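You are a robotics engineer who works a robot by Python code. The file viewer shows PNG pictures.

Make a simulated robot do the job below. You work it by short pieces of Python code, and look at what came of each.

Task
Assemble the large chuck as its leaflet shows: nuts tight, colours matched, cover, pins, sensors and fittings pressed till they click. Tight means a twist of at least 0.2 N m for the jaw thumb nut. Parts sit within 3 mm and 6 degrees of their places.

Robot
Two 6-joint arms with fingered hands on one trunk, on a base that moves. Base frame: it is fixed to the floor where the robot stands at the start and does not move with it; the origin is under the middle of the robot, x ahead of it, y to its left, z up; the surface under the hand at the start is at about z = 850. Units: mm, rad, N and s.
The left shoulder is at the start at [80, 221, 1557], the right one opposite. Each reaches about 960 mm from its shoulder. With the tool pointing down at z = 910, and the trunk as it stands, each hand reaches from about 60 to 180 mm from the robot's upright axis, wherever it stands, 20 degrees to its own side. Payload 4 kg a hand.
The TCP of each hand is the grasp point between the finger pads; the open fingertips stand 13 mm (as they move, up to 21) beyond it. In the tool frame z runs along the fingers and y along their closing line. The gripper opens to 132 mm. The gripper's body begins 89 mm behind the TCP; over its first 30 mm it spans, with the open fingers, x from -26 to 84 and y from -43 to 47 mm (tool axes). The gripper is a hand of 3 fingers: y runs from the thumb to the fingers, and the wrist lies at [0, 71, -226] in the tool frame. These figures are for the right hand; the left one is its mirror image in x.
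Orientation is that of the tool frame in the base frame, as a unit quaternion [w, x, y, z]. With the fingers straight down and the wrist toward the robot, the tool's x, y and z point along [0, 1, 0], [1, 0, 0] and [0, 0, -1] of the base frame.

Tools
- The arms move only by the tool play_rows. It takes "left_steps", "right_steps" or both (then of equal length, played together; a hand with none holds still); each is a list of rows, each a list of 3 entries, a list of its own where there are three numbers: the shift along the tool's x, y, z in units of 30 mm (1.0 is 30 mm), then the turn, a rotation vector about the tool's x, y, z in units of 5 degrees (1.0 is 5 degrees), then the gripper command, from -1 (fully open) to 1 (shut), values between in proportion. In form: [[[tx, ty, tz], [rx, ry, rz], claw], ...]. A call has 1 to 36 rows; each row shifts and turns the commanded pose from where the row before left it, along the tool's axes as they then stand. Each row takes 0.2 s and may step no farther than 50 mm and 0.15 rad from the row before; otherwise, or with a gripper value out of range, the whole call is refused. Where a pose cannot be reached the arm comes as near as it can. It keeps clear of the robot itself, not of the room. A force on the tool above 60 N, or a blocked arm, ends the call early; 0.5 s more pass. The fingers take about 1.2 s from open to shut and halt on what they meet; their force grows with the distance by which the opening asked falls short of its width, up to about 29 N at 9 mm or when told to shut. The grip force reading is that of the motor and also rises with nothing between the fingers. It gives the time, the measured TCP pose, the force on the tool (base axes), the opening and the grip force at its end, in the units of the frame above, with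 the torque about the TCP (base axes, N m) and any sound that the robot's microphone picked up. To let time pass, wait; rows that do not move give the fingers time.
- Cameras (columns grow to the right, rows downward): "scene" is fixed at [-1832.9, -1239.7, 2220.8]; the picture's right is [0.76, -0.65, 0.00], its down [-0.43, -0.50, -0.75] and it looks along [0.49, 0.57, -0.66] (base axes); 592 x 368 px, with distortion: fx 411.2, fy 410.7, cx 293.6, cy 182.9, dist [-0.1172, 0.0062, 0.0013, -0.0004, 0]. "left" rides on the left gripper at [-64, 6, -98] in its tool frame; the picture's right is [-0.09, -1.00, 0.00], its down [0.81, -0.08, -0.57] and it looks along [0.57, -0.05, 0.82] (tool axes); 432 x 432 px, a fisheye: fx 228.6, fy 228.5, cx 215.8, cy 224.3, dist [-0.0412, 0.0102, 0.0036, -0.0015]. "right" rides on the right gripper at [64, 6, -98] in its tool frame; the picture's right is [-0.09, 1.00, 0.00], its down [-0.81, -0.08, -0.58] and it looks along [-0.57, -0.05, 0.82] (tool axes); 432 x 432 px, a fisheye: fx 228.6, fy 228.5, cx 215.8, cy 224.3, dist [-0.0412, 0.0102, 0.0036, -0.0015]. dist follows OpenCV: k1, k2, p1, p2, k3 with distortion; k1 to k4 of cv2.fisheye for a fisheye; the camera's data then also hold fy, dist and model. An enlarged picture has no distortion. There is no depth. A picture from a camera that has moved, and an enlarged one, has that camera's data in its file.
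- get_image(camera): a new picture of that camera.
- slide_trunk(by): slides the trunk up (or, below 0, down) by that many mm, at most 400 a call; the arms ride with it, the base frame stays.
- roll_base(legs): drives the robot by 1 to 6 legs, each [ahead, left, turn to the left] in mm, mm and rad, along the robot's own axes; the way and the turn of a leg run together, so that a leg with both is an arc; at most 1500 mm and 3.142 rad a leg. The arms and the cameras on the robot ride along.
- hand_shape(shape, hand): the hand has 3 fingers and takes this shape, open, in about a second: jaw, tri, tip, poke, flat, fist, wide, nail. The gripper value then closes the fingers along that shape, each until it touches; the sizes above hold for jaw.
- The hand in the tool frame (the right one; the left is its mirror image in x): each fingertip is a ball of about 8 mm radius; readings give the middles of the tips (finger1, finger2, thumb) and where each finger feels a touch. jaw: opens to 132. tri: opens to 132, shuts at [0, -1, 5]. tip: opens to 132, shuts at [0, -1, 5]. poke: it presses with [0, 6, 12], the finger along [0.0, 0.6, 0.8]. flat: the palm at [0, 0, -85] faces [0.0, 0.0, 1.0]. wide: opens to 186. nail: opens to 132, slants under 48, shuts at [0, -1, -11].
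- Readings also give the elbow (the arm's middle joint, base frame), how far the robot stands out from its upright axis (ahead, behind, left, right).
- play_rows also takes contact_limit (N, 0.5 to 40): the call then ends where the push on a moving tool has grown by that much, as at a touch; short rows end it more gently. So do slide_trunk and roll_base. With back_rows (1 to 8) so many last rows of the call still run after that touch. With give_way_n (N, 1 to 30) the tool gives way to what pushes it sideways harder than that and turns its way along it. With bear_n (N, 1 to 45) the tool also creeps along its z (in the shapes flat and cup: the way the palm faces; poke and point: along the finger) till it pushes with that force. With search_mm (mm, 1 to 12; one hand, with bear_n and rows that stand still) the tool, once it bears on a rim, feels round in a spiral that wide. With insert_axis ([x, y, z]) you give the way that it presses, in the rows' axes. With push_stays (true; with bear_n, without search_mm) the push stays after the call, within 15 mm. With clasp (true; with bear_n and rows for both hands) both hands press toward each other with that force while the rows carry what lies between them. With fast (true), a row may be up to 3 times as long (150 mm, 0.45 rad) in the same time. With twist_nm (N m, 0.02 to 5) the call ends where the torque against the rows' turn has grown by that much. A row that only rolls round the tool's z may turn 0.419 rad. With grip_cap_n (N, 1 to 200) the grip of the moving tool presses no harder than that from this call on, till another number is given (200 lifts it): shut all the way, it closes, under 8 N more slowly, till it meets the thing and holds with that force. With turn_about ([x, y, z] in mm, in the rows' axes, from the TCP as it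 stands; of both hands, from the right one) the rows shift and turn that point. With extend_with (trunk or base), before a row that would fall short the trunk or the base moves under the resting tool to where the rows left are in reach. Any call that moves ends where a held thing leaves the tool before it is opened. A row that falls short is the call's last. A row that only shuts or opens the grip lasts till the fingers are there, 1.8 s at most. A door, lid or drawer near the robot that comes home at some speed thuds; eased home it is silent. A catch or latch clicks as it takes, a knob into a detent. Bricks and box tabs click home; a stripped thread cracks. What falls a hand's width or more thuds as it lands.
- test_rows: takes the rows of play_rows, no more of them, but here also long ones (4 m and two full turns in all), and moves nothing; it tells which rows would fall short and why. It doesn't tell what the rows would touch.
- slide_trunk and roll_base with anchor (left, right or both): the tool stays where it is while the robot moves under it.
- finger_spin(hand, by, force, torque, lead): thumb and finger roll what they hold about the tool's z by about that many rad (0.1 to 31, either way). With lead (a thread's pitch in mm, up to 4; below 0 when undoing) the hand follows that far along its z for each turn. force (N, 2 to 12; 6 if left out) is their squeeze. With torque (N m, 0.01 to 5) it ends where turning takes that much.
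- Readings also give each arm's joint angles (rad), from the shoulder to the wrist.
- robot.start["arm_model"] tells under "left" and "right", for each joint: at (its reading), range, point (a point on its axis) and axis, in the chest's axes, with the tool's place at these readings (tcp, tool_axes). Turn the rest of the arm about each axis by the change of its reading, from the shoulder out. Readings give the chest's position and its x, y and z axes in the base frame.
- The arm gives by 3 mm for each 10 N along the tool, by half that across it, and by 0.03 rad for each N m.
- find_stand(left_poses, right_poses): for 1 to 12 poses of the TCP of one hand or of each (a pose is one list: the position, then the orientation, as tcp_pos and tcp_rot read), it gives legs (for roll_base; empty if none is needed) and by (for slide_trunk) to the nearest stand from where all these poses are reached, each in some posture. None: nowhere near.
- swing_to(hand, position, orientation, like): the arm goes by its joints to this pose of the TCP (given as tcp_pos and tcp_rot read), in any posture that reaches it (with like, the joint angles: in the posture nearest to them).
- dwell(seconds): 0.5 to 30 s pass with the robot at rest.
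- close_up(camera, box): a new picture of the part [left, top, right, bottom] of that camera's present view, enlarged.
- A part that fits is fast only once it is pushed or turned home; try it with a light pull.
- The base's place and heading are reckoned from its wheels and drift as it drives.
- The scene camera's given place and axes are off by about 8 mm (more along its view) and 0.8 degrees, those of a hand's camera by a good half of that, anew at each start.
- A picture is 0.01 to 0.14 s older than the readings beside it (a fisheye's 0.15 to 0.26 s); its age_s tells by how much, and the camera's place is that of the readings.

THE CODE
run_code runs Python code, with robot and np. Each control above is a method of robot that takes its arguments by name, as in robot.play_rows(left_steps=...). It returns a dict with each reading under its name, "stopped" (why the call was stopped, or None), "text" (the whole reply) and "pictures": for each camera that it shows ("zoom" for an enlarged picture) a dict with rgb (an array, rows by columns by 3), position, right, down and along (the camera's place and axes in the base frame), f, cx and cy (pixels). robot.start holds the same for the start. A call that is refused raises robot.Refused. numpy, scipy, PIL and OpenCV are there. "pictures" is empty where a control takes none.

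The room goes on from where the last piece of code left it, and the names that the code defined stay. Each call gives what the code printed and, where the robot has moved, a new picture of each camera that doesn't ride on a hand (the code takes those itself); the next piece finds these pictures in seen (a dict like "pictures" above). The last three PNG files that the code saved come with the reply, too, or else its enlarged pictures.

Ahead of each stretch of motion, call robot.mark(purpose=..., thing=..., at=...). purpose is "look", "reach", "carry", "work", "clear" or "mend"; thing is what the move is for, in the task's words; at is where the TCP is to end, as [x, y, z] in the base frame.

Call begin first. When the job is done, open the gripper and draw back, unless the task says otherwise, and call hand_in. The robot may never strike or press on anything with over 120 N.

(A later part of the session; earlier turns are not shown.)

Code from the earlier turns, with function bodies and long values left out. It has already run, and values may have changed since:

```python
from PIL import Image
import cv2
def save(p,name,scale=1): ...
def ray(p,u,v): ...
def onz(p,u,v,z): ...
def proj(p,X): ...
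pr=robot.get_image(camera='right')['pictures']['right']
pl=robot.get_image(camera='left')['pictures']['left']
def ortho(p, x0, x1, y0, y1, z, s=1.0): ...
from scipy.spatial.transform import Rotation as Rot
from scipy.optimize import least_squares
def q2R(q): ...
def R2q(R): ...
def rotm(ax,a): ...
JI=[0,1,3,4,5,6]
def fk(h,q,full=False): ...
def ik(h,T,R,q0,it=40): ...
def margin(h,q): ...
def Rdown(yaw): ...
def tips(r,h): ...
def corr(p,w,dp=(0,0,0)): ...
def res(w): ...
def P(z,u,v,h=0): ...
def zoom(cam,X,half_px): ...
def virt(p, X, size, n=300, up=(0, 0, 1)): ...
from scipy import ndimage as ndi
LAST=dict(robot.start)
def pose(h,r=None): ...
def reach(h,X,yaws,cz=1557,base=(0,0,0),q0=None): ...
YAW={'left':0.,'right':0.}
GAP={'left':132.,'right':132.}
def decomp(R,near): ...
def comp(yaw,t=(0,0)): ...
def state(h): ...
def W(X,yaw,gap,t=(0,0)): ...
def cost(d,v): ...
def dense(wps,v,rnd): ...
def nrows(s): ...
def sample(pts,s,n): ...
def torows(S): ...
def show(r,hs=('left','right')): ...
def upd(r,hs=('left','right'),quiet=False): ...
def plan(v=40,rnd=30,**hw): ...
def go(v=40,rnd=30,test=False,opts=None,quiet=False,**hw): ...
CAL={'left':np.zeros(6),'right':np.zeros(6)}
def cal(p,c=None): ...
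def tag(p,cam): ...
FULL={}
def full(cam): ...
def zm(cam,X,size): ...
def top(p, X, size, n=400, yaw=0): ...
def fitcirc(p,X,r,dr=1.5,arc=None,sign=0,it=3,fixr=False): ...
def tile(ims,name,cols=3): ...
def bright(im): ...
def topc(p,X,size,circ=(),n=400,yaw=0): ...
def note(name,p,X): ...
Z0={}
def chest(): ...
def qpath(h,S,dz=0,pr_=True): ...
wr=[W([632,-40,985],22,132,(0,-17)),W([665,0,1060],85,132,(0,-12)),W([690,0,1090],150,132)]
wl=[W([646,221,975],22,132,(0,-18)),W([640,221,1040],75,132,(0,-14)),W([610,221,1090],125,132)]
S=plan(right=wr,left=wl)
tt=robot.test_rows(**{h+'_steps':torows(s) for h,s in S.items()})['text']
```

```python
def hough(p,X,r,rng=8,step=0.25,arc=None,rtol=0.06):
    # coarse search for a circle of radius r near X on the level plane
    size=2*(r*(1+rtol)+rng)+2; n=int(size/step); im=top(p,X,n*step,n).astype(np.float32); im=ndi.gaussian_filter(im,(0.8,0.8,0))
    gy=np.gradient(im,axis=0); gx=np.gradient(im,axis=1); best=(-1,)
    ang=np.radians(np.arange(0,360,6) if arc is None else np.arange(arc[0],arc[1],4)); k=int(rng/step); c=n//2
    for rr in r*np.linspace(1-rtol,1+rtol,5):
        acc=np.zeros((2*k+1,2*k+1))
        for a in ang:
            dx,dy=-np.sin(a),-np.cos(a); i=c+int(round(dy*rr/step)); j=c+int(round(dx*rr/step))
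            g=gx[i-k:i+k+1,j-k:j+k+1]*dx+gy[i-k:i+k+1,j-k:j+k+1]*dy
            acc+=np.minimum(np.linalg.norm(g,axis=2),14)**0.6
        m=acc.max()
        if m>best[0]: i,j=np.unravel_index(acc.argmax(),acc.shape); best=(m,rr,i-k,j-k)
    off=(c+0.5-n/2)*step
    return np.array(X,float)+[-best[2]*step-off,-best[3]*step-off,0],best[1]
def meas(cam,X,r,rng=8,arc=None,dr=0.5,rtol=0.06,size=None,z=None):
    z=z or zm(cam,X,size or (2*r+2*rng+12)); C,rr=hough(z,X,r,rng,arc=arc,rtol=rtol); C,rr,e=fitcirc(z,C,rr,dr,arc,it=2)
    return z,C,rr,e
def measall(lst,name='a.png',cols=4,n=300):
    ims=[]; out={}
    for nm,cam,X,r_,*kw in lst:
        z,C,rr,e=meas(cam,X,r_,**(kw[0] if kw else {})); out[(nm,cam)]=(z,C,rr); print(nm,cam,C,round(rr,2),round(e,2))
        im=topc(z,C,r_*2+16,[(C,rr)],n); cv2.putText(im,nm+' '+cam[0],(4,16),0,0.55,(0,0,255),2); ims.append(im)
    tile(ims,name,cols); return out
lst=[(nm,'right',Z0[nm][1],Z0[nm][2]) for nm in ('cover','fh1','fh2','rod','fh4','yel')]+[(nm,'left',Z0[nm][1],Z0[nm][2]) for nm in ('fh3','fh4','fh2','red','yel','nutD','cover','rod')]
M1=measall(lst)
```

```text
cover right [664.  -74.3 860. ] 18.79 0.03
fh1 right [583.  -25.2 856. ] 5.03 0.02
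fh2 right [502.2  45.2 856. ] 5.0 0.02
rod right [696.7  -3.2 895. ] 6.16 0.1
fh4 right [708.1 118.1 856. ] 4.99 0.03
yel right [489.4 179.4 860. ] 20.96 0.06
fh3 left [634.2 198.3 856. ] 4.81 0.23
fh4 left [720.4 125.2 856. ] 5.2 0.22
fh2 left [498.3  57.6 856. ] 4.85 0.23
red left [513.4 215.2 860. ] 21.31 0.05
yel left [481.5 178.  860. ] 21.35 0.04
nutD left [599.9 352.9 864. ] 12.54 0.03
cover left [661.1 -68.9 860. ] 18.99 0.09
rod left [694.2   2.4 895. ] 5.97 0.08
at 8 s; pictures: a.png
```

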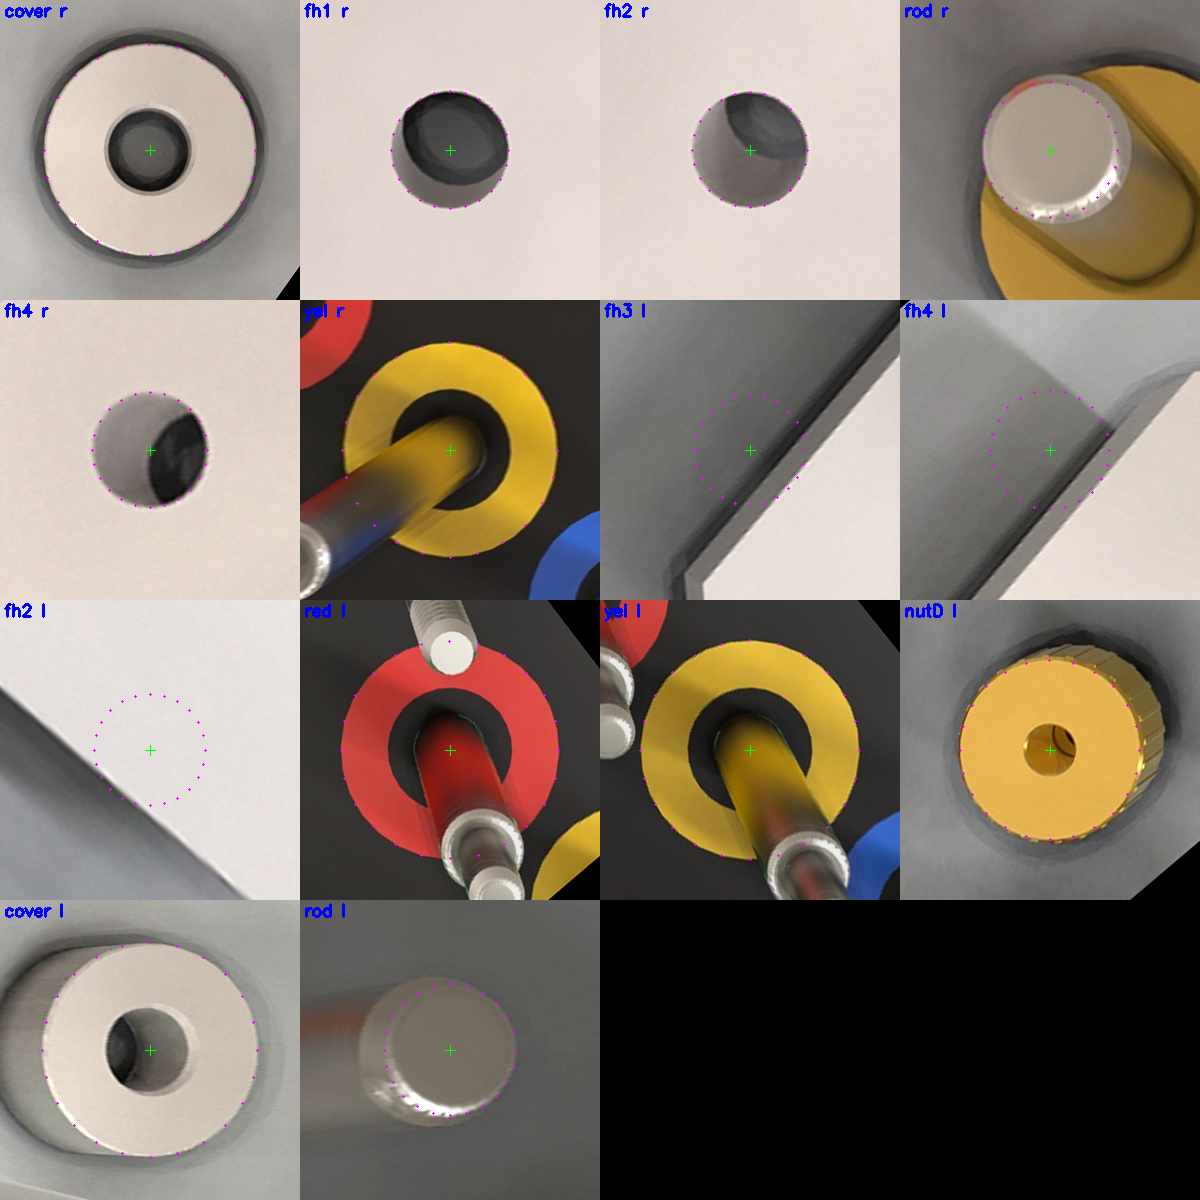

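```python
lst=[(nm,'left',Z0[nm][1]+d,Z0[nm][2]) for nm,d in (('fh3',[-7,-8,0]),('fh4',[-7,-8,0]),('fh2',[-4,-3,0]))]
M1.update(measall(lst,'b.png'))
ims=[]
for cam,d,r_ in (('right',(0.1,0.3),5.6),('left',(0.1,-0.4),5.6)):
    z,C,rr=M1[('rod',cam)]; C,rr,e=fitcirc(z,C+[d[0],d[1],0],r_,0.4,it=2); M1[('rod',cam)]=(z,C,rr); print(C,rr,e); ims.append(topc(z,C,25,[(C,rr)],300))
OBS=[]
def note(name,z,C,rr=None,w=1.0): OBS.append(dict(n=name,p=z,uv=proj(z,C)[0],k=None if rr is None else rr/(z['position'][2]-C[2]),w=w,X=np.array(C)))
for nm in Z0:
    if nm!='pdisc': note(nm,*Z0[nm])
for (nm,cam),v in M1.items(): note(nm,*v)
PTS={}
def bundle(obs=None,zprior={},cams=('left','right'),extra=None,pr_=True,sp=0.25):
    obs=obs or OBS; names=sorted({o['n'] for o in obs}); keys=sorted({(o['p']['cam'],o['p']['t']) for o in obs})
    X0=np.array([PTS.get(n,np.mean([o['X'] for o in obs if o['n']==n],0))[:3] for n in names])
    R0=np.array([np.mean([o['k']*(o['p']['position'][2]-o['X'][2]) for o in obs if o['n']==n and o['k']] or [1]) for n in names])
    loc=[]
    for o in obs:
        p=o['p']; Rr=np.stack([p['raw'][k] for k in('right','down','along')],1)
        d=np.array([(o['uv'][0]-p['cx'])/p['f'],(o['uv'][1]-p['cy'])/p['f'],1]); loc.append((Rr,p['raw']['position'],d/np.linalg.norm(d),names.index(o['n']),keys.index((p['cam'],p['t']))))
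    nn=len(names)
    def unpack(x): return {'left':x[:6],'right':x[6:12]},x[12:12+3*nn].reshape(-1,3),x[12+3*nn:12+4*nn],x[12+4*nn:].reshape(-1,6)
    def f(x,det=False):
        c,X,RR,E=unpack(x); Rc={k:Rot.from_rotvec(v[:3]).as_matrix() for k,v in c.items()}; out=[]; de=[]
        for o,(Rr,P0,d,i,k) in zip(obs,loc):
            cam=o['p']['cam']; P=P0+Rr@c[cam][3:]+E[k,:3]; dw=Rr@Rc[cam]@d; dw=dw+np.cross(E[k,3:],dw); v=X[i]-P; e=v-dw*(v@dw); dist=np.linalg.norm(v)
            s=(0.06+dist*0.0004)/o['w']; er=0 if not o['k'] else o['k']*(P[2]-X[i,2])-RR[i]
            out+=list(e/s)+[er/(0.06+dist*0.0003)*o['w']]; de.append((o['n'],cam,o['p']['t'],np.round(np.linalg.norm(e),2),round(er,2)))
        if det: return de
        for k in c: out+=list(c[k][:3]/0.006)+list(c[k][3:]/3.0)
        out+=list((E[:,:3]/sp).ravel())+list((E[:,3:]/0.0007).ravel())
        for i,n in enumerate(names):
            out+=list((X[i]-X0[i])/30)+[(RR[i]-R0[i])/5]
            if n in zprior: out.append((X[i,2]-zprior[n][0])/zprior[n][1])
        if extra: out+=list(extra(c,dict(zip(names,X))))
        return np.array(out)
    s=least_squares(f,np.r_[CAL['left'],CAL['right'],X0.ravel(),R0,np.zeros(6*len(keys))],x_scale='jac',loss='soft_l1',f_scale=2.0)
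    c,X,RR,E=unpack(s.x); sd=np.sqrt(np.diag(np.linalg.inv(s.jac.T@s.jac)))
    if pr_:
        with np.printoptions(precision=2):
            for j,k in enumerate(c): print(k,'rot deg',np.degrees(c[k][:3]),'shift',c[k][3:],'sd',np.degrees(sd[6*j:6*j+3]),sd[6*j+3:6*j+6])
            for i,n in enumerate(names): print(n,X[i],'r %.2f'%RR[i],'sd',sd[12+3*i:15+3*i])
            print('big',[d for d in f(s.x,True) if d[3]>0.2 or abs(d[4])>0.2]); print('cost',s.cost,'stop offs',np.abs(E[:,:3]).max(),np.degrees(np.abs(E[:,3:]).max()))
    return c,dict(zip(names,X)),dict(zip(names,RR))
def same(c,X): return [(X['fh1'][2]-X[k][2])/0.1 for k in('fh2','fh3','fh4')]+[(X['red'][2]-X['yel'][2])/0.1]
c_,X_,R_=bundle(extra=same)
for cam,p in (('right',pr),('left',pl)):
    pass
ims2=[]
for cam in ('right','left'):
    T,R=pose(cam)
    for i in (2,0):
        X=T+R@np.array(LAST[cam+'_fingertips'][i]); z=zm(cam,X,45); z=cal(z,c_[cam]); im=bright(virt(z,X,40,300)).copy(); cv2.circle(im,(150,150),60,(255,0,255),1); ims2.append(im)
tile(ims2+ims,'a.png',4)
```

```text
fh3 left [621.3 178.6 856. ] 5.08 0.02
fh4 left [703.9 107.8 856. ] 5.07 0.02
fh2 left [500.4  38.4 856. ] 5.14 0.21
[696.8  -3.2 895. ] 6.098591970402687 0.08773613755288423
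[694.4   2.  895. ] 5.598220204279169 0.09821889480103296
left rot deg [-0.32 -0.16  0.25] shift [ 2.5  -5.72 -2.68] sd [0.12 0.1  0.11] [0.49 1.43 1.95]
right rot deg [0.07 0.64 0.2 ] shift [-2.62  2.09  1.29] sd [0.19 0.1  0.11] [0.48 1.49 1.96]
cover [665.34 -72.78 856.48] r 19.08 sd [0.34 0.33 2.46]
fh1 [586.24 -24.78 862.97] r 4.81 sd [0.26 0.24 2.4 ]
fh2 [506.79  44.08 862.85] r 4.89 sd [0.47 0.33 2.4 ]
fh3 [627.76 183.11 863.01] r 4.90 sd [0.23 0.25 2.4 ]
fh4 [706.98 114.5  863.01] r 4.87 sd [0.27 0.35 2.4 ]
nutD [605.55 354.42 862.99] r 12.72 sd [0.46 0.6  2.49]
red [520.43 217.54 862.26] r 20.98 sd [0.35 0.31 2.41]
rod [699.23  -0.7  891.89] r 5.87 sd [0.32 0.27 2.4 ]
yel [489.01 180.97 862.28] r 20.94 sd [0.39 0.3  2.4 ]
big [('nutD', 'left', 0.0, np.float64(0.24), np.float64(0.22)), ('cover', 'right', 7.5, np.float64(0.28), np.float64(0.01)), ('fh2', 'right', 7.5, np.float64(0.31), np.float64(-0.05)), ('rod', 'right', 7.5, np.float64(0.18), np.float64(0.32)), ('yel', 'right', 7.5, np.float64(0.42), np.float64(-0.21)), ('fh2', 'left', 7.5, np.float64(2.42), np.float64(0.06)), ('yel', 'left', 7.5, np.float64(0.5), np.float64(0.08)), ('cover', 'left', 7.5, np.float64(0.26), np.float64(0.12)), ('rod', 'left', 7.5, np.float64(0.21), np.float64(-0.22))]
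cost 64.71958706449612 stop offs 0.2578158216461651 0.0607706181255528
at 8 s; pictures: b.png, a.png
```

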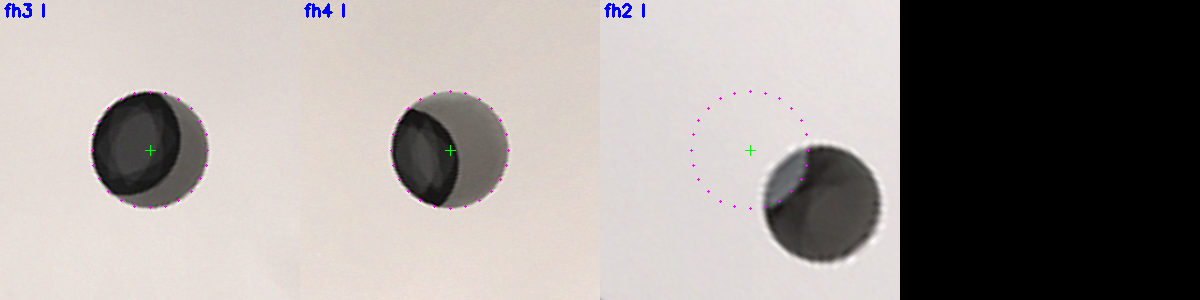

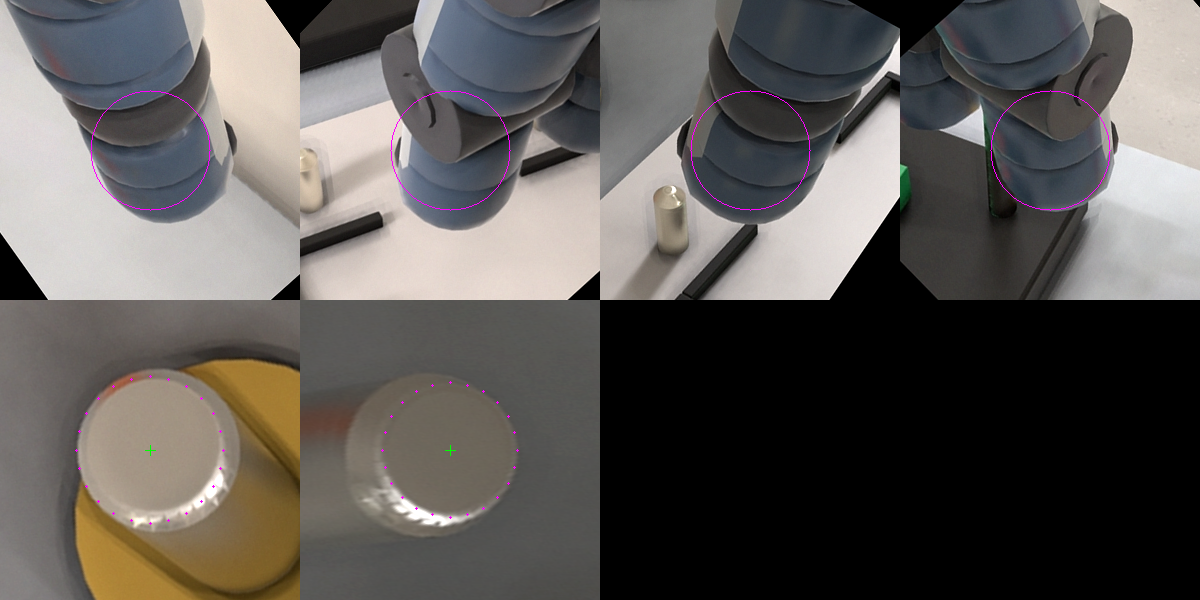

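```python
OBS=[o for o in OBS if not ((o['n']=='fh2' and o['p']['cam']=='left') or (o['n']=='rod' and o['p']['cam']=='right' and o['p']['t']>1))]
z,C,rr=M1[('fh2','left')]; z,C,rr,e=meas('left',C+[-4.5,-6,0],5.05,3,z=z); print(C,rr,e); note('fh2',z,C,rr)
c_,X_,R_=bundle(extra=same); CAL.update(c_); PTS.update(X_)
def side(p,X,r,size=50,n=500,levels=(),ret=False):
    # view straight at X with rings of radius r drawn at the given heights
    p=cal(p); im=bright(virt(p,X,size,n)).copy(); o=np.array(p['position']); d=np.array(X)-o; D=np.linalg.norm(d); d/=D; rv=np.cross(d,[0,0,1.]); rv/=np.linalg.norm(rv); dn=np.cross(d,rv)
    for lv in levels:
        zz,rr=lv if np.ndim(lv) else (lv,r)
        for a in np.radians(np.arange(0,360,10)):
            P=np.array([X[0]+rr*np.cos(a),X[1]+rr*np.sin(a),zz])-o; P=P*D/(P@d)
            cv2.circle(im,(int(round((P@rv/size+0.5)*n-0.5)),int(round((P@dn/size+0.5)*n-0.5))),1,(255,0,255),-1)
    return im
zc=zm('left',PTS['cover'],70); zp=zm('left',PTS['rod']-[0,0,20],80); zn=zm('left',PTS['nutD'],50)
ims=[side(zc,PTS['cover'],19,55,500,[PTS['cover'][2],PTS['cover'][2]-8]),side(zp,PTS['rod']-[0,0,20],16,70,500,[(PTS['rod'][2],5.7),848,860]),side(Z0['nutD'][0],PTS['nutD'],12.7,45,500,[PTS['nutD'][2],PTS['nutD'][2]-10]),
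 side(Z0['pdisc'][0],PTS['rod']-[0,0,20],16,70,500,[(PTS['rod'][2],5.7),848,860])]
tile(ims,'a.png',2)
robot.mark(purpose='reach',thing='piston',at=[699,-1,886])
upd(robot.hand_shape(shape='tri',hand='right'),('right',))
```

```text
[495.7  32.1 856. ] 5.079544482185999 0.03963420200176326
left rot deg [ 0.11 -0.06  0.1 ] shift [ 2.27 -4.31 -1.71] sd [0.09 0.1  0.1 ] [0.45 1.32 1.83]
right rot deg [-0.26  0.44 -0.07] shift [-1.4   1.4   0.42] sd [0.15 0.1  0.1 ] [0.46 1.36 1.84]
cover [665.94 -72.79 854.98] r 19.24 sd [0.29 0.3  2.29]
fh1 [586.48 -24.78 863.83] r 4.79 sd [0.24 0.23 2.25]
fh2 [507.28  43.46 863.83] r 4.86 sd [0.31 0.27 2.24]
fh3 [627.87 183.53 863.83] r 4.88 sd [0.23 0.23 2.25]
fh4 [707.01 115.43 863.83] r 4.86 sd [0.25 0.31 2.25]
nutD [604.86 355.11 861.36] r 12.83 sd [0.42 0.56 2.33]
red [520.62 217.52 861.79] r 21.03 sd [0.33 0.29 2.27]
rod [699.68  -0.28 891.04] r 5.77 sd [0.31 0.28 2.26]
yel [489.16 180.93 861.79] r 21.00 sd [0.36 0.29 2.27]
big [('nutD', 'left', 0.0, np.float64(0.03), np.float64(0.23))]
cost 8.111599517432982 stop offs 0.035599372159214604 0.019753988459855865
t 8.4 stopped: None
  right pos [687.    0.3 981.4] yaw 150.0 tilt [-0.  -0.2] F [-0.1, 2.0, -0.3] M [-0.02, 0.02, 0.01] gap 132.0 gf 0.0
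     tips [[11.7, 74.0, 5.5], [-11.8, 73.8, 5.0], [-0.1, -74.4, 4.3]] q [-0.44, 0.649, 0.0, 1.14, -0.571, -1.374, -2.182] {}
at 8 s; pictures: scene, a.png
```

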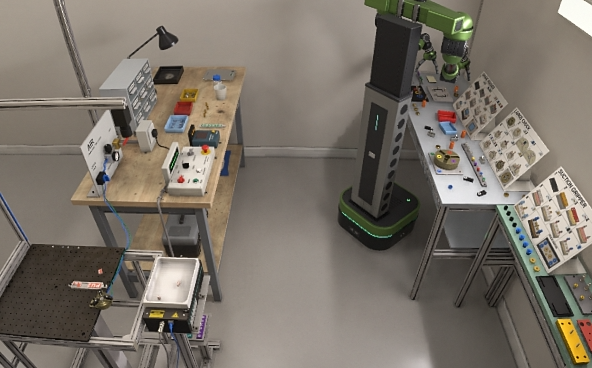

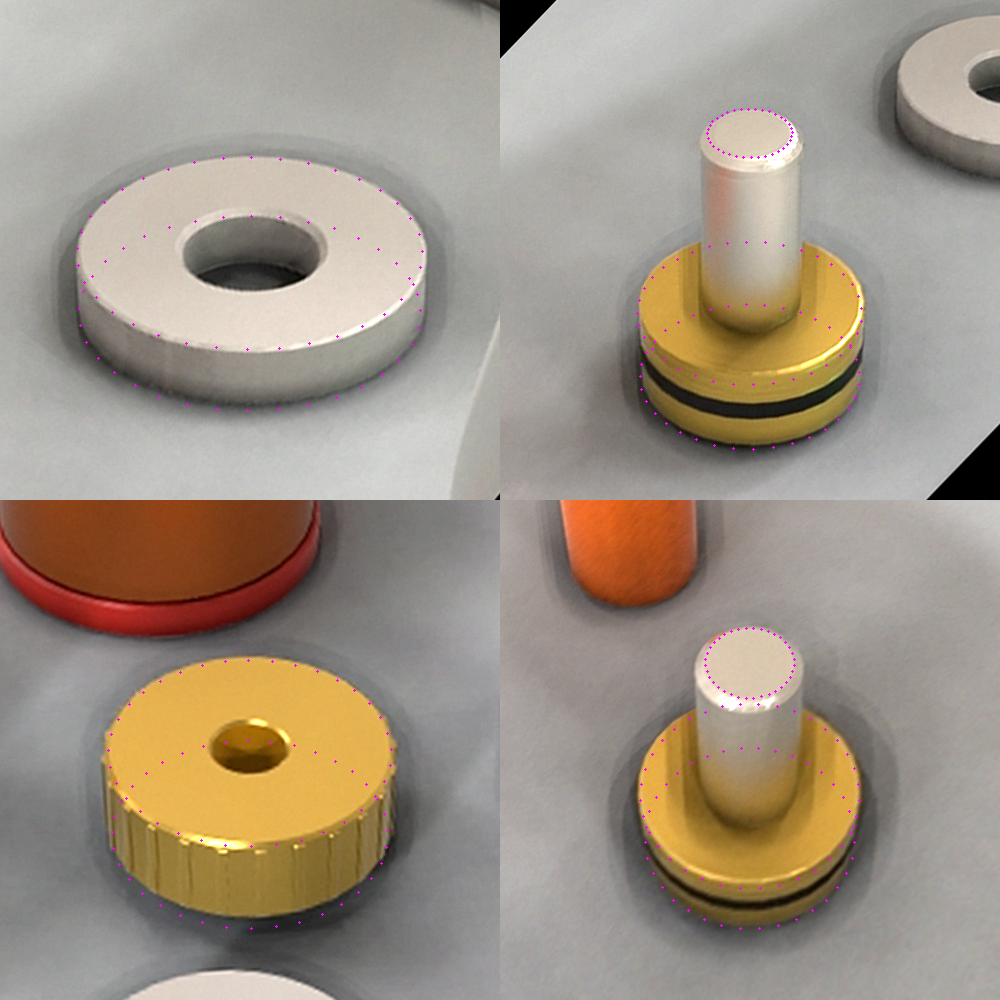

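```python
Pp=PTS['rod']
go(right=[W([Pp[0],Pp[1],945],150,70),W([Pp[0],Pp[1],912],150,34)],v=30)
def handview(cam,size=70,n=500,off=(0,0,8)):
    T,R=pose(cam); X=T+R@np.array(off,float); z=zm(cam,X,size*1.15); im=bright(z['rgb']); im=cv2.resize(im,(n,n),interpolation=cv2.INTER_CUBIC); k=n/432
    for t in LAST[cam+'_fingertips']:
        P=T+R@np.array(t); u,v=proj(z,P)[0]; cv2.circle(im,(int(u*k),int(v*k)),int(8*k*z['f']/((P-z['position'])@z['along'])),(255,0,255),1)
    u,v=proj(z,T)[0]; cv2.drawMarker(im,(int(u*k),int(v*k)),(0,255,0),cv2.MARKER_CROSS,12,1)
    return im,z
im,z=handview('right',100,800); Image.fromarray(im).save('a.png')
lst=[(nm,'right',PTS[nm],R_[nm],dict(rng=3)) for nm in ('cover','fh1','rod','fh2')]
M=measall(lst,'b.png')
```

```text
t 10.2 stopped: None
  > right joints allow a turn about the tool's z of: [0.524, -0.698]
  right pos [700.3  -2.1 911.4] yaw 150.0 tilt [-0.1  0.2] F [-0.3, -0.4, 0.1] M [0.0, -0.01, 0.03] gap 38.6 gf 16.9
     tips [[12.4, 26.0, 3.8], [-12.3, 25.8, 4.2], [-0.2, -24.7, 3.5]] q [-0.429, 0.695, 0.0, 0.857, -0.606, -1.173, -2.058] {}
cover right [666.6 -73.3 855. ] 19.27 0.03
fh1 right [587.  -25.1 863.8] 4.88 0.01
rod right [699.9  -0.4 891. ] 6.2 0.09
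fh2 right [507.7  43.2 863.8] 4.88 0.02
at 10 s; pictures: scene, a.png, b.png
```

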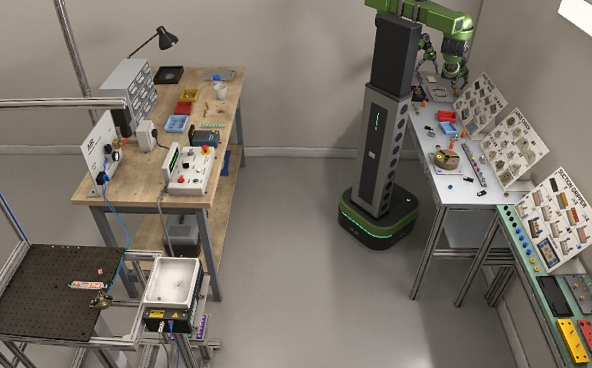

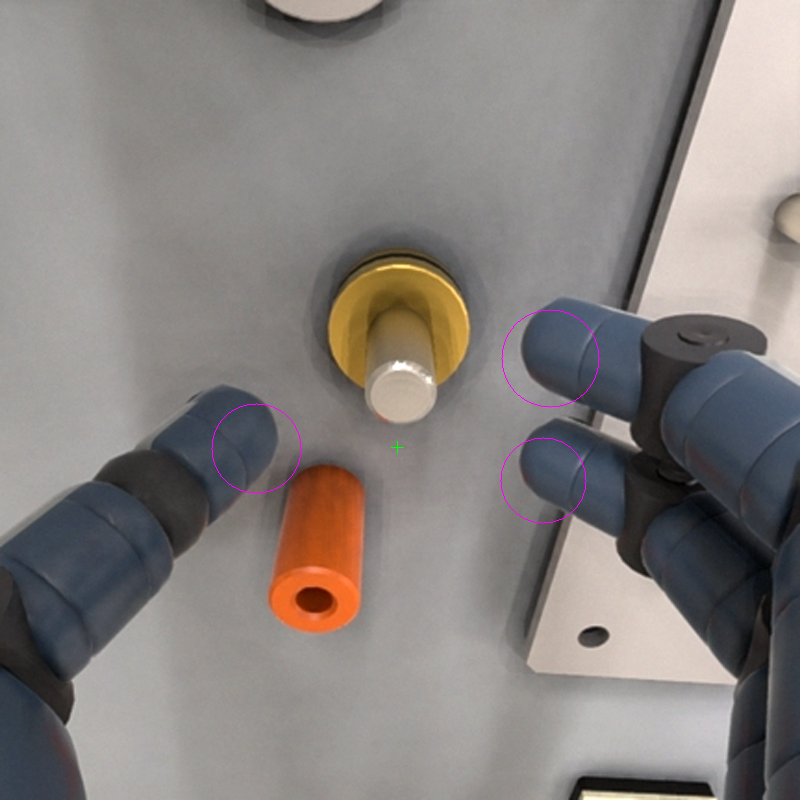

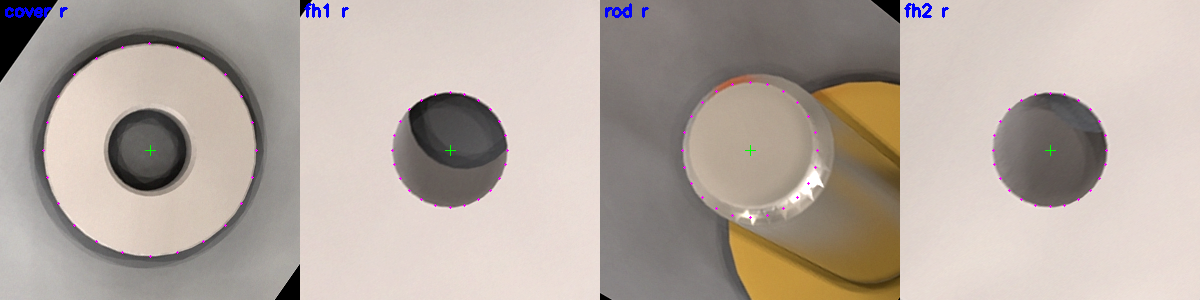

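```python
def camintool(p):
    T,R=p['tcp']; return R.T@(p['raw']['position']-T), np.stack([R.T@p['raw'][k] for k in('right','down','along')],1)
seenk=set()
for o in OBS+[dict(p=z)]:
    p=o['p']
    if (p['cam'],p['t']) not in seenk:
        seenk.add((p['cam'],p['t'])); a,b=camintool(p)
        with np.printoptions(precision=3): print(p['cam'],p['t'],a,b[:,2])
p=full('right'); print(camintool(p)[0],p['age_s'])
upd(robot.dwell(seconds=0.5),('right',))
p=full('right'); print(camintool(p)[0],p['age_s'])
im,z=handview('right',100,800); Image.fromarray(im).save('a.png')
```

```text
right 0.0 [ 63.638   5.262 -97.518] [-0.574 -0.053  0.817]
left 0.0 [-63.139   4.861 -98.118] [ 0.573 -0.054  0.818]
right 7.5 [ 65.057   4.742 -97.461] [-0.573 -0.054  0.818]
left 7.5 [-62.455   6.283 -98.851] [ 0.572 -0.053  0.819]
right 10.2 [ 64.902   6.224 -97.864] [-0.572 -0.054  0.818]
[ 64.9   6.2 -97.9] 0.189
t 10.7 stopped: None
  right pos [700.3  -2.1 911.5] yaw 150.0 tilt [-0.2  0. ] F [0.5, -0.3, -0.5] M [0.0, -0.01, -0.04] gap 32.0 gf 0.1
     tips [[12.2, 23.1, 4.3], [-12.2, 23.8, 6.0], [0.5, -23.4, 2.6]] q [-0.429, 0.695, 0.0, 0.857, -0.606, -1.173, -2.058] {}
[ 64.9   6.  -97.9] 0.168
at 11 s; pictures: scene, a.png
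```

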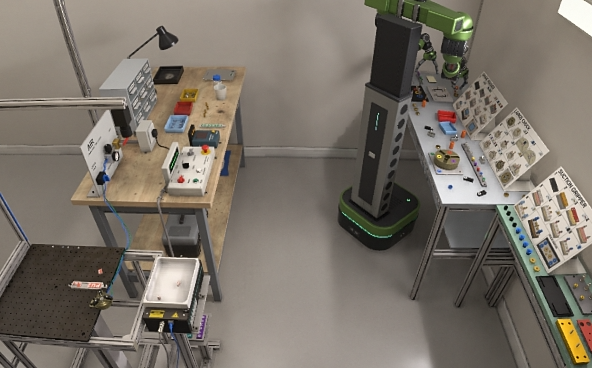

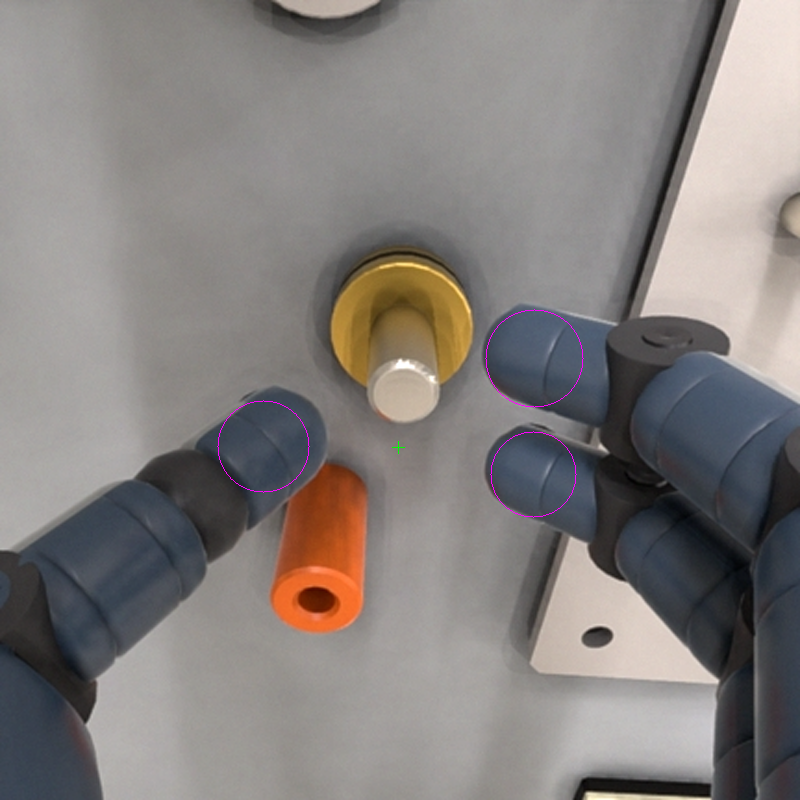

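```python
M=measall(lst,'b.png')
with np.printoptions(precision=2):
    for (nm,cam),v in M.items(): print(nm,v[1]-PTS[nm])
for (nm,cam),v in M.items():
    if nm!='rod': note(nm,*v)
c_,X_,R_=bundle(extra=same)
```

```text
cover right [666.4 -73.4 855. ] 19.28 0.03
fh1 right [586.6 -25.1 863.8] 4.89 0.01
rod right [699.7  -0.4 891. ] 6.24 0.07
fh2 right [507.1  43.3 863.8] 4.89 0.02
cover [ 0.42 -0.56  0.  ]
fh1 [ 0.1 -0.3  0. ]
rod [ 0.01 -0.11  0.  ]
fh2 [-0.18 -0.16  0.  ]
left rot deg [ 0.11 -0.05  0.06] shift [ 2.26 -4.25 -1.81] sd [0.09 0.09 0.09] [0.43 1.32 1.83]
right rot deg [-0.31  0.41 -0.11] shift [-1.11  1.42  0.3 ] sd [0.13 0.09 0.09] [0.35 1.34 1.84]
cover [666.13 -72.92 854.96] r 19.27 sd [0.25 0.26 2.28]
fh1 [586.59 -24.83 864.01] r 4.83 sd [0.2  0.2  2.24]
fh2 [507.39  43.36 864.  ] r 4.87 sd [0.27 0.25 2.24]
fh3 [627.9  183.53 864.01] r 4.88 sd [0.22 0.23 2.24]
fh4 [707.08 115.5  864.01] r 4.86 sd [0.24 0.28 2.24]
nutD [604.78 355.09 861.49] r 12.83 sd [0.41 0.55 2.33]
red [520.62 217.44 861.89] r 21.03 sd [0.33 0.29 2.26]
rod [699.83  -0.33 891.08] r 5.78 sd [0.28 0.25 2.25]
yel [489.2  180.82 861.9 ] r 21.01 sd [0.35 0.28 2.26]
big [('nutD', 'left', 0.0, np.float64(0.03), np.float64(0.23))]
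cost 9.800005786979494 stop offs 0.17951625188820722 0.01708904131573765
at 11 s; pictures: b.png
```

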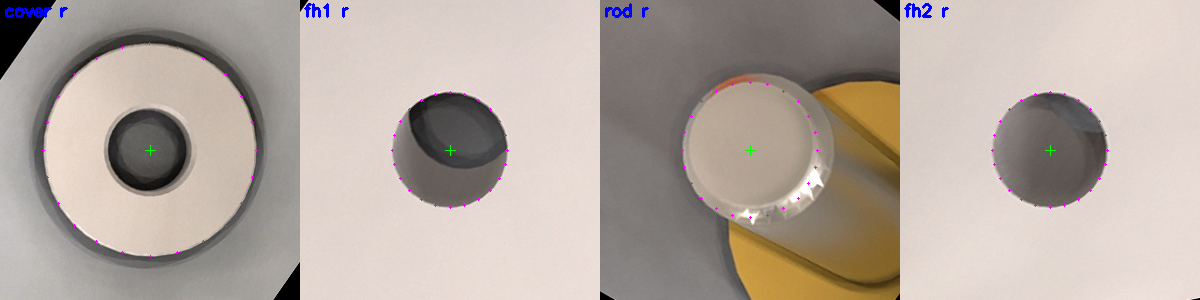

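```python
CAL.update(c_); PTS.update(X_)
MOUNT={'left':{},'right':{}}
for o in OBS: MOUNT[o['p']['cam']][o['p']['t']]=camintool(o['p'])
def mount(h):
    ps=[]; Rs=[]
    for k in MOUNT:
        for a,b in MOUNT[k].values():
            a=a.copy(); b=b.copy()
            if k!=h: a[0]*=-1; b=np.diag([-1,1,1.])@b@np.diag([-1,1,1.])
            ps.append(a); Rs.append(b)
    p=np.mean(ps,0); lo=np.array([63.5 if h=='right' else -64.5,5.5,-98.5]); return np.clip(p,lo,lo+1),Rot.from_matrix(np.array(Rs)).mean().as_matrix()
def rawpose(h): return np.array(LAST[h+'_tcp_pos'],float),q2R(LAST[h+'_tcp_rot'])
def tag(p,cam):
    p=dict(p); p['cam']=cam; p['raw']={k:np.array(p[k],float) for k in('position','right','down','along')}; p['tcp']=rawpose(cam); p['t']=LAST['time_s']; return cal(p)
def campose(p):
    a,b=mount(p['cam']); Rr=np.stack([p['raw'][k] for k in('right','down','along')],1); R=Rot.from_matrix(Rr@b.T).as_matrix(); return p['raw']['position']-R@a,R
def pose(h,r=None):
    p=FULL.get(h)
    if p is None or p['t']!=LAST['time_s']:
        p=full(h); a,b=camintool(p)
        if all(np.linalg.norm(a-x[0])>0.3 for x in list(MOUNT[h].values())[-2:]) and np.linalg.norm(a-mount(h)[0])<3: MOUNT[h][p['t']]=(a,b)
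    return campose(p)
def upd(r,hs=('left','right'),quiet=False):
    LAST.update({k:v for k,v in r.items() if k!='pictures'}); FULL.clear()
    for h in hs: YAW[h]=state(h)[3]
    if not quiet: show(r,hs)
    return r
def go(v=40,rnd=30,test=False,opts=None,quiet=False,still=0,check=True,**hw):
    S=plan(v,rnd,**hw); S={h:np.vstack([s]+[s[-1:]]*still) for h,s in S.items()}; n=len(next(iter(S.values())))-1
    if test or check:
        for i in range(0,n,36):
            if i: S0={h:np.vstack([s[:1],s[i:i+36]]) for h,s in S.items()}
            else: S0={h:s[:37] for h,s in S.items()}
            if i and not test: break
            tt=robot.test_rows(**{h+'_steps':torows(s) for h,s in S0.items()})['text']
            if test: print(n,'rows:',tt)
            elif 'fall short' in tt: raise RuntimeError(tt)
        if test: return S
    for i in range(0,n,36):
        r=robot.play_rows(**{h+'_steps':torows(s[i:i+37]) for h,s in S.items()},**(opts or {}))
        for h,s in S.items():
            GAP[h]=s[min(i+36,n),6]
            if not r['stopped']: YAW[h]=s[min(i+36,n),3]
        upd(r,tuple(S),quiet)
        if not quiet:
            for h,s in S.items(): print('     miss',h,state(h)[:6]-s[min(i+36,n),:6])
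        if r['stopped']: break
    return r
print(mount('right'),state('right'))
Pp=PTS['rod']; yv=Rdown(150)[:,1]
go(right=[W(np.r_[Pp[:2]-1.5*yv[:2],890],150,23)],v=12,still=2)
im,z=handview('right',70,700); Image.fromarray(im).save('a.png')
```

```text
(array([ 63.8,   5.5, -98. ]), array([[-0.1, -0.8, -0.6],
       [ 1. , -0.1, -0.1],
       [-0. , -0.6,  0.8]])) [699.2  -2.8 911.4 150.   -0.2   0.1  34. ]
t 11.8 stopped: None
  > right joints allow a turn about the tool's z of: [0.349, -0.698]
  right pos [701.8  -0.2 890.6] yaw 150.0 tilt [-0.2  0.1] F [0.6, 1.0, -0.3] M [-0.02, 0.01, -0.01] gap 22.0 gf 0.0
     tips [[12.5, 16.6, 4.1], [-12.4, 16.8, 4.0], [-0.4, -17.4, 2.7]] q [-0.431, 0.728, 0.0, 0.733, -0.632, -1.1, -1.997] {}
     miss right [ 0.7  0.9  0.6  0.  -0.2  0.1]
at 12 s; pictures: scene, a.png
```

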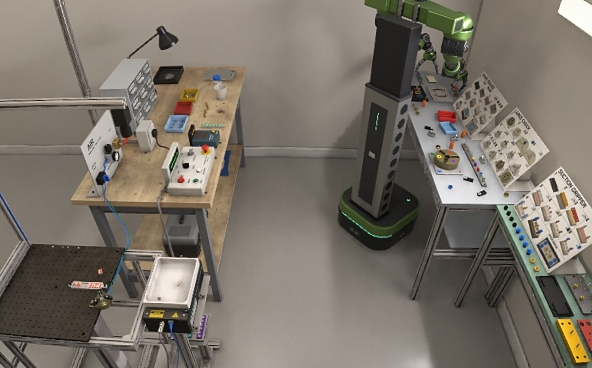

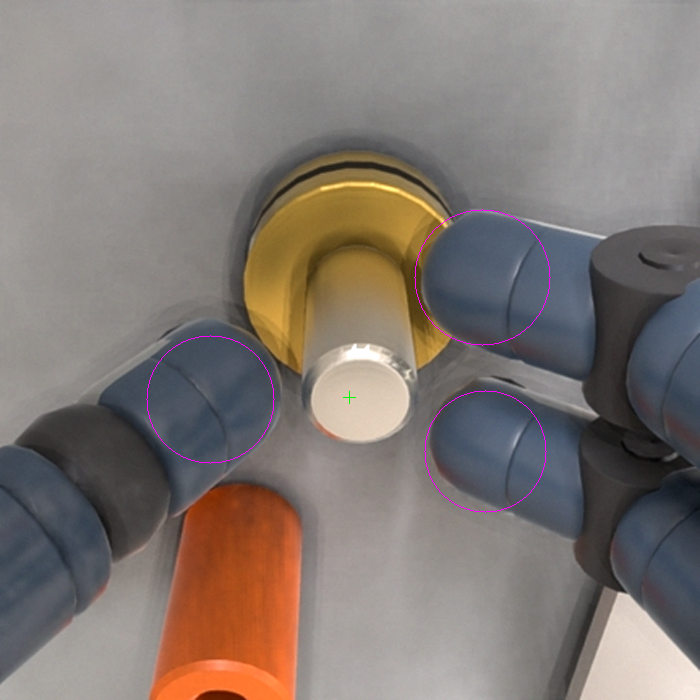

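```python
def rows(h,rs,quiet=False,**kw):
    r=robot.play_rows(**{h+'_steps':rs},**kw); GAP[h]=132*(1-rs[-1][2])/2; return upd(r,(h,),quiet)
def g(gap): return float(np.clip(1-2*gap/132,-1,1))
def grip(h,gap=0,n=2,**kw): return rows(h,[[[0,0,0],[0,0,0],g(gap)]]*n,**kw)
r=grip('right',0,grip_cap_n=15); print(r['text'])
im,z=handview('right',70,700); Image.fromarray(im).save('a.png')
```

```text
t 13.4 stopped: None
  > right joints allow a turn about the tool's z of: [0.349, -0.698]
  right pos [701.8  -0.3 890.4] yaw 150.0 tilt [-0.1  0.1] F [0.3, 0.7, -0.9] M [-0.01, 0.0, -0.02] gap 3.3 gf 10.8
     tips [[11.5, 10.9, 5.1], [-11.6, 6.5, 4.2], [0.5, -8.9, 2.9]] q [-0.431, 0.726, 0.0, 0.733, -0.632, -1.1, -1.997] {'right_touch': [[6.6, 8.4, 5.2], [-6.0, 5.2, 3.9], [-0.3, -2.8, 4.4]]}
time_s: 13.4
left_tcp_pos: [609.7, 222.4, 981.1]
left_tcp_rot: [0.0, -0.301, 0.954, 0.002]
left_wrist_force: [-0.5, 0.7, -0.2]
left_mean force: [0.06, 0.01, -0.13]
left_ft_torque: [-0.02, -0.01, -0.03]
left_finger_gap: 131.8
left_finger_force: 0.1
left_shape: jaw
left_fingertips: [[-11.7, 74.2, 4.3], [11.9, 74.0, 4.9], [0.4, -75.5, 4.4]]
left_joint angles: [0.117, 0.339, 0.0, 1.648, 0.599, -1.599, 2.203]
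left_elbow: [238.1, 236.9, 1109.5]
right_tcp_pos: [702.2, 1.1, 888.8]
right_tcp_rot: [-0.002, -0.5, 0.866, 0.0]
right_wrist_force: [0.3, 0.7, -0.9]
right_mean force: [-0.03, -0.03, 0.2]
right_ft_torque: [-0.01, 0.0, -0.02]
right_finger_gap: 3.3
right_finger_force: 10.8
right_shape: tri
right_fingertips: [[11.5, 10.9, 5.1], [-11.6, 6.5, 4.2], [0.5, -8.9, 2.9]]
right_touch: [[6.6, 8.4, 5.2], [-6.0, 5.2, 3.9], [-0.3, -2.8, 4.4]]
right_joint angles: [-0.431, 0.726, 0.0, 0.733, -0.632, -1.1, -1.997]
right_elbow: [333.7, -104.2, 1192.7]
right joints allow a turn about the tool's z of: [0.349, -0.698]
trunk travel left (down, up): [-699.0, 141.0]
robot x, y, heading: [-0.4, -2.5, 0.003]
stands out: [755.0, 290.0, 335.0, 315.0]
chest position: [4.3, 1.4, 1446.7]
chest axes: [[1.0, 0.0, -0.0033], [0.0, 1.0, -0.0007], [0.0033, 0.0007, 1.0]]
at 13 s; pictures: scene, a.png
```

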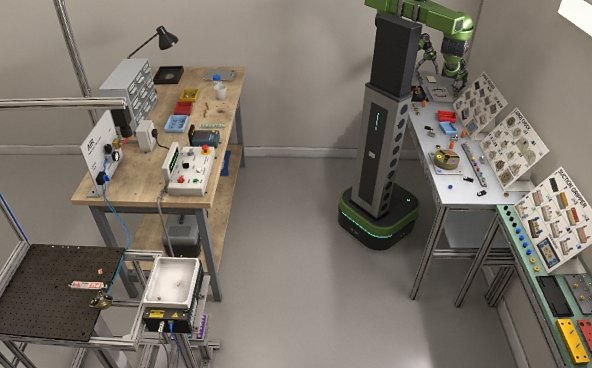

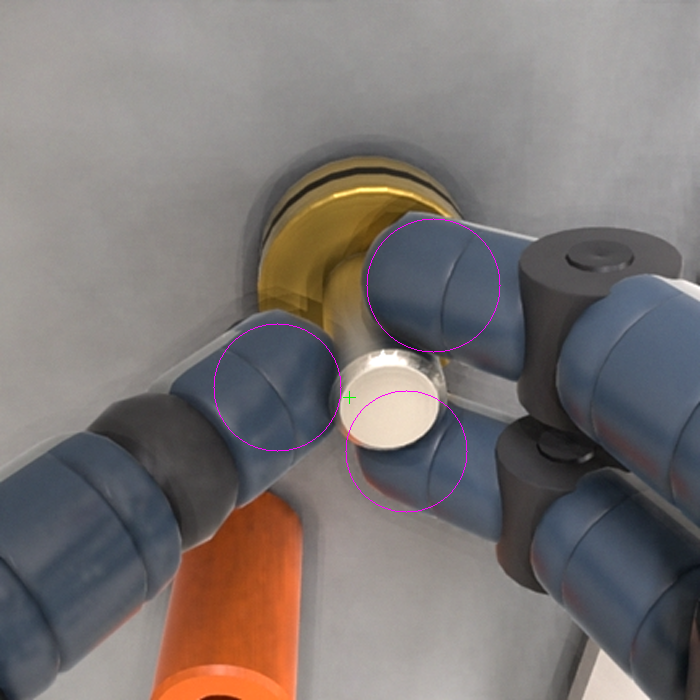

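```python
def rows(h,rs,quiet=False,**kw):
    r=robot.play_rows(**{h+'_steps':rs},**kw); GAP[h]=132*(1-rs[-1][2])/2; return upd(r,(h,),quiet)
robot.mark(purpose='carry',thing='piston',at=[420,-220,1010])
s=state('right')
go(right=[W([s[0],s[1],975],150,0),W([540,-60,1010],145,0),W([420,-220,1010],135,0)],v=36,rnd=40,still=1)
im,z=handview('right',80,700,off=(0,3,20)); Image.fromarray(im).save('a.png')
robot.mark(purpose='reach',thing='cover',at=[666,-73,860])
upd(robot.hand_shape(shape='nail',hand='left'),('left',))
save(full('left'),'left.png',2)
```

```text
t 16.9 stopped: None
  > right joints allow a turn about the tool's z of: [0.524, -0.524]
  right pos [ 419.9 -220.9 1007.3] yaw 135.2 tilt [ 0.4 -0.1] F [-0.3, 0.2, -2.0] M [-0.03, -0.03, -0.02] gap 3.3 gf 15.2
     tips [[12.1, 11.3, 5.6], [-12.4, 3.8, 1.7], [-0.4, -7.0, 1.3]] q [-0.169, -0.133, 0.0, 2.311, -0.55, -1.698, -2.395] {'right_touch': [[7.3, 9.1, 4.7], [-6.3, 4.7, 1.5], [-0.4, -2.2, 2.4]]}
     miss right [-0.1 -0.9 -2.7  0.2  0.4 -0.1]
t 17.8 stopped: None
  left pos [606.7 220.7 980.2] yaw 125.0 tilt [ 0.2 -0. ] F [-0.1, 0.6, 0.5] M [-0.02, -0.01, -0.01] gap 131.8 gf 0.0
     tips [[-11.7, 74.2, 4.3], [11.9, 74.0, 4.9], [0.4, -75.5, 4.4]] q [0.115, 0.34, 0.0, 1.641, 0.599, -1.595, 2.201] {}
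at 18 s; pictures: scene, a.png, left.png
```

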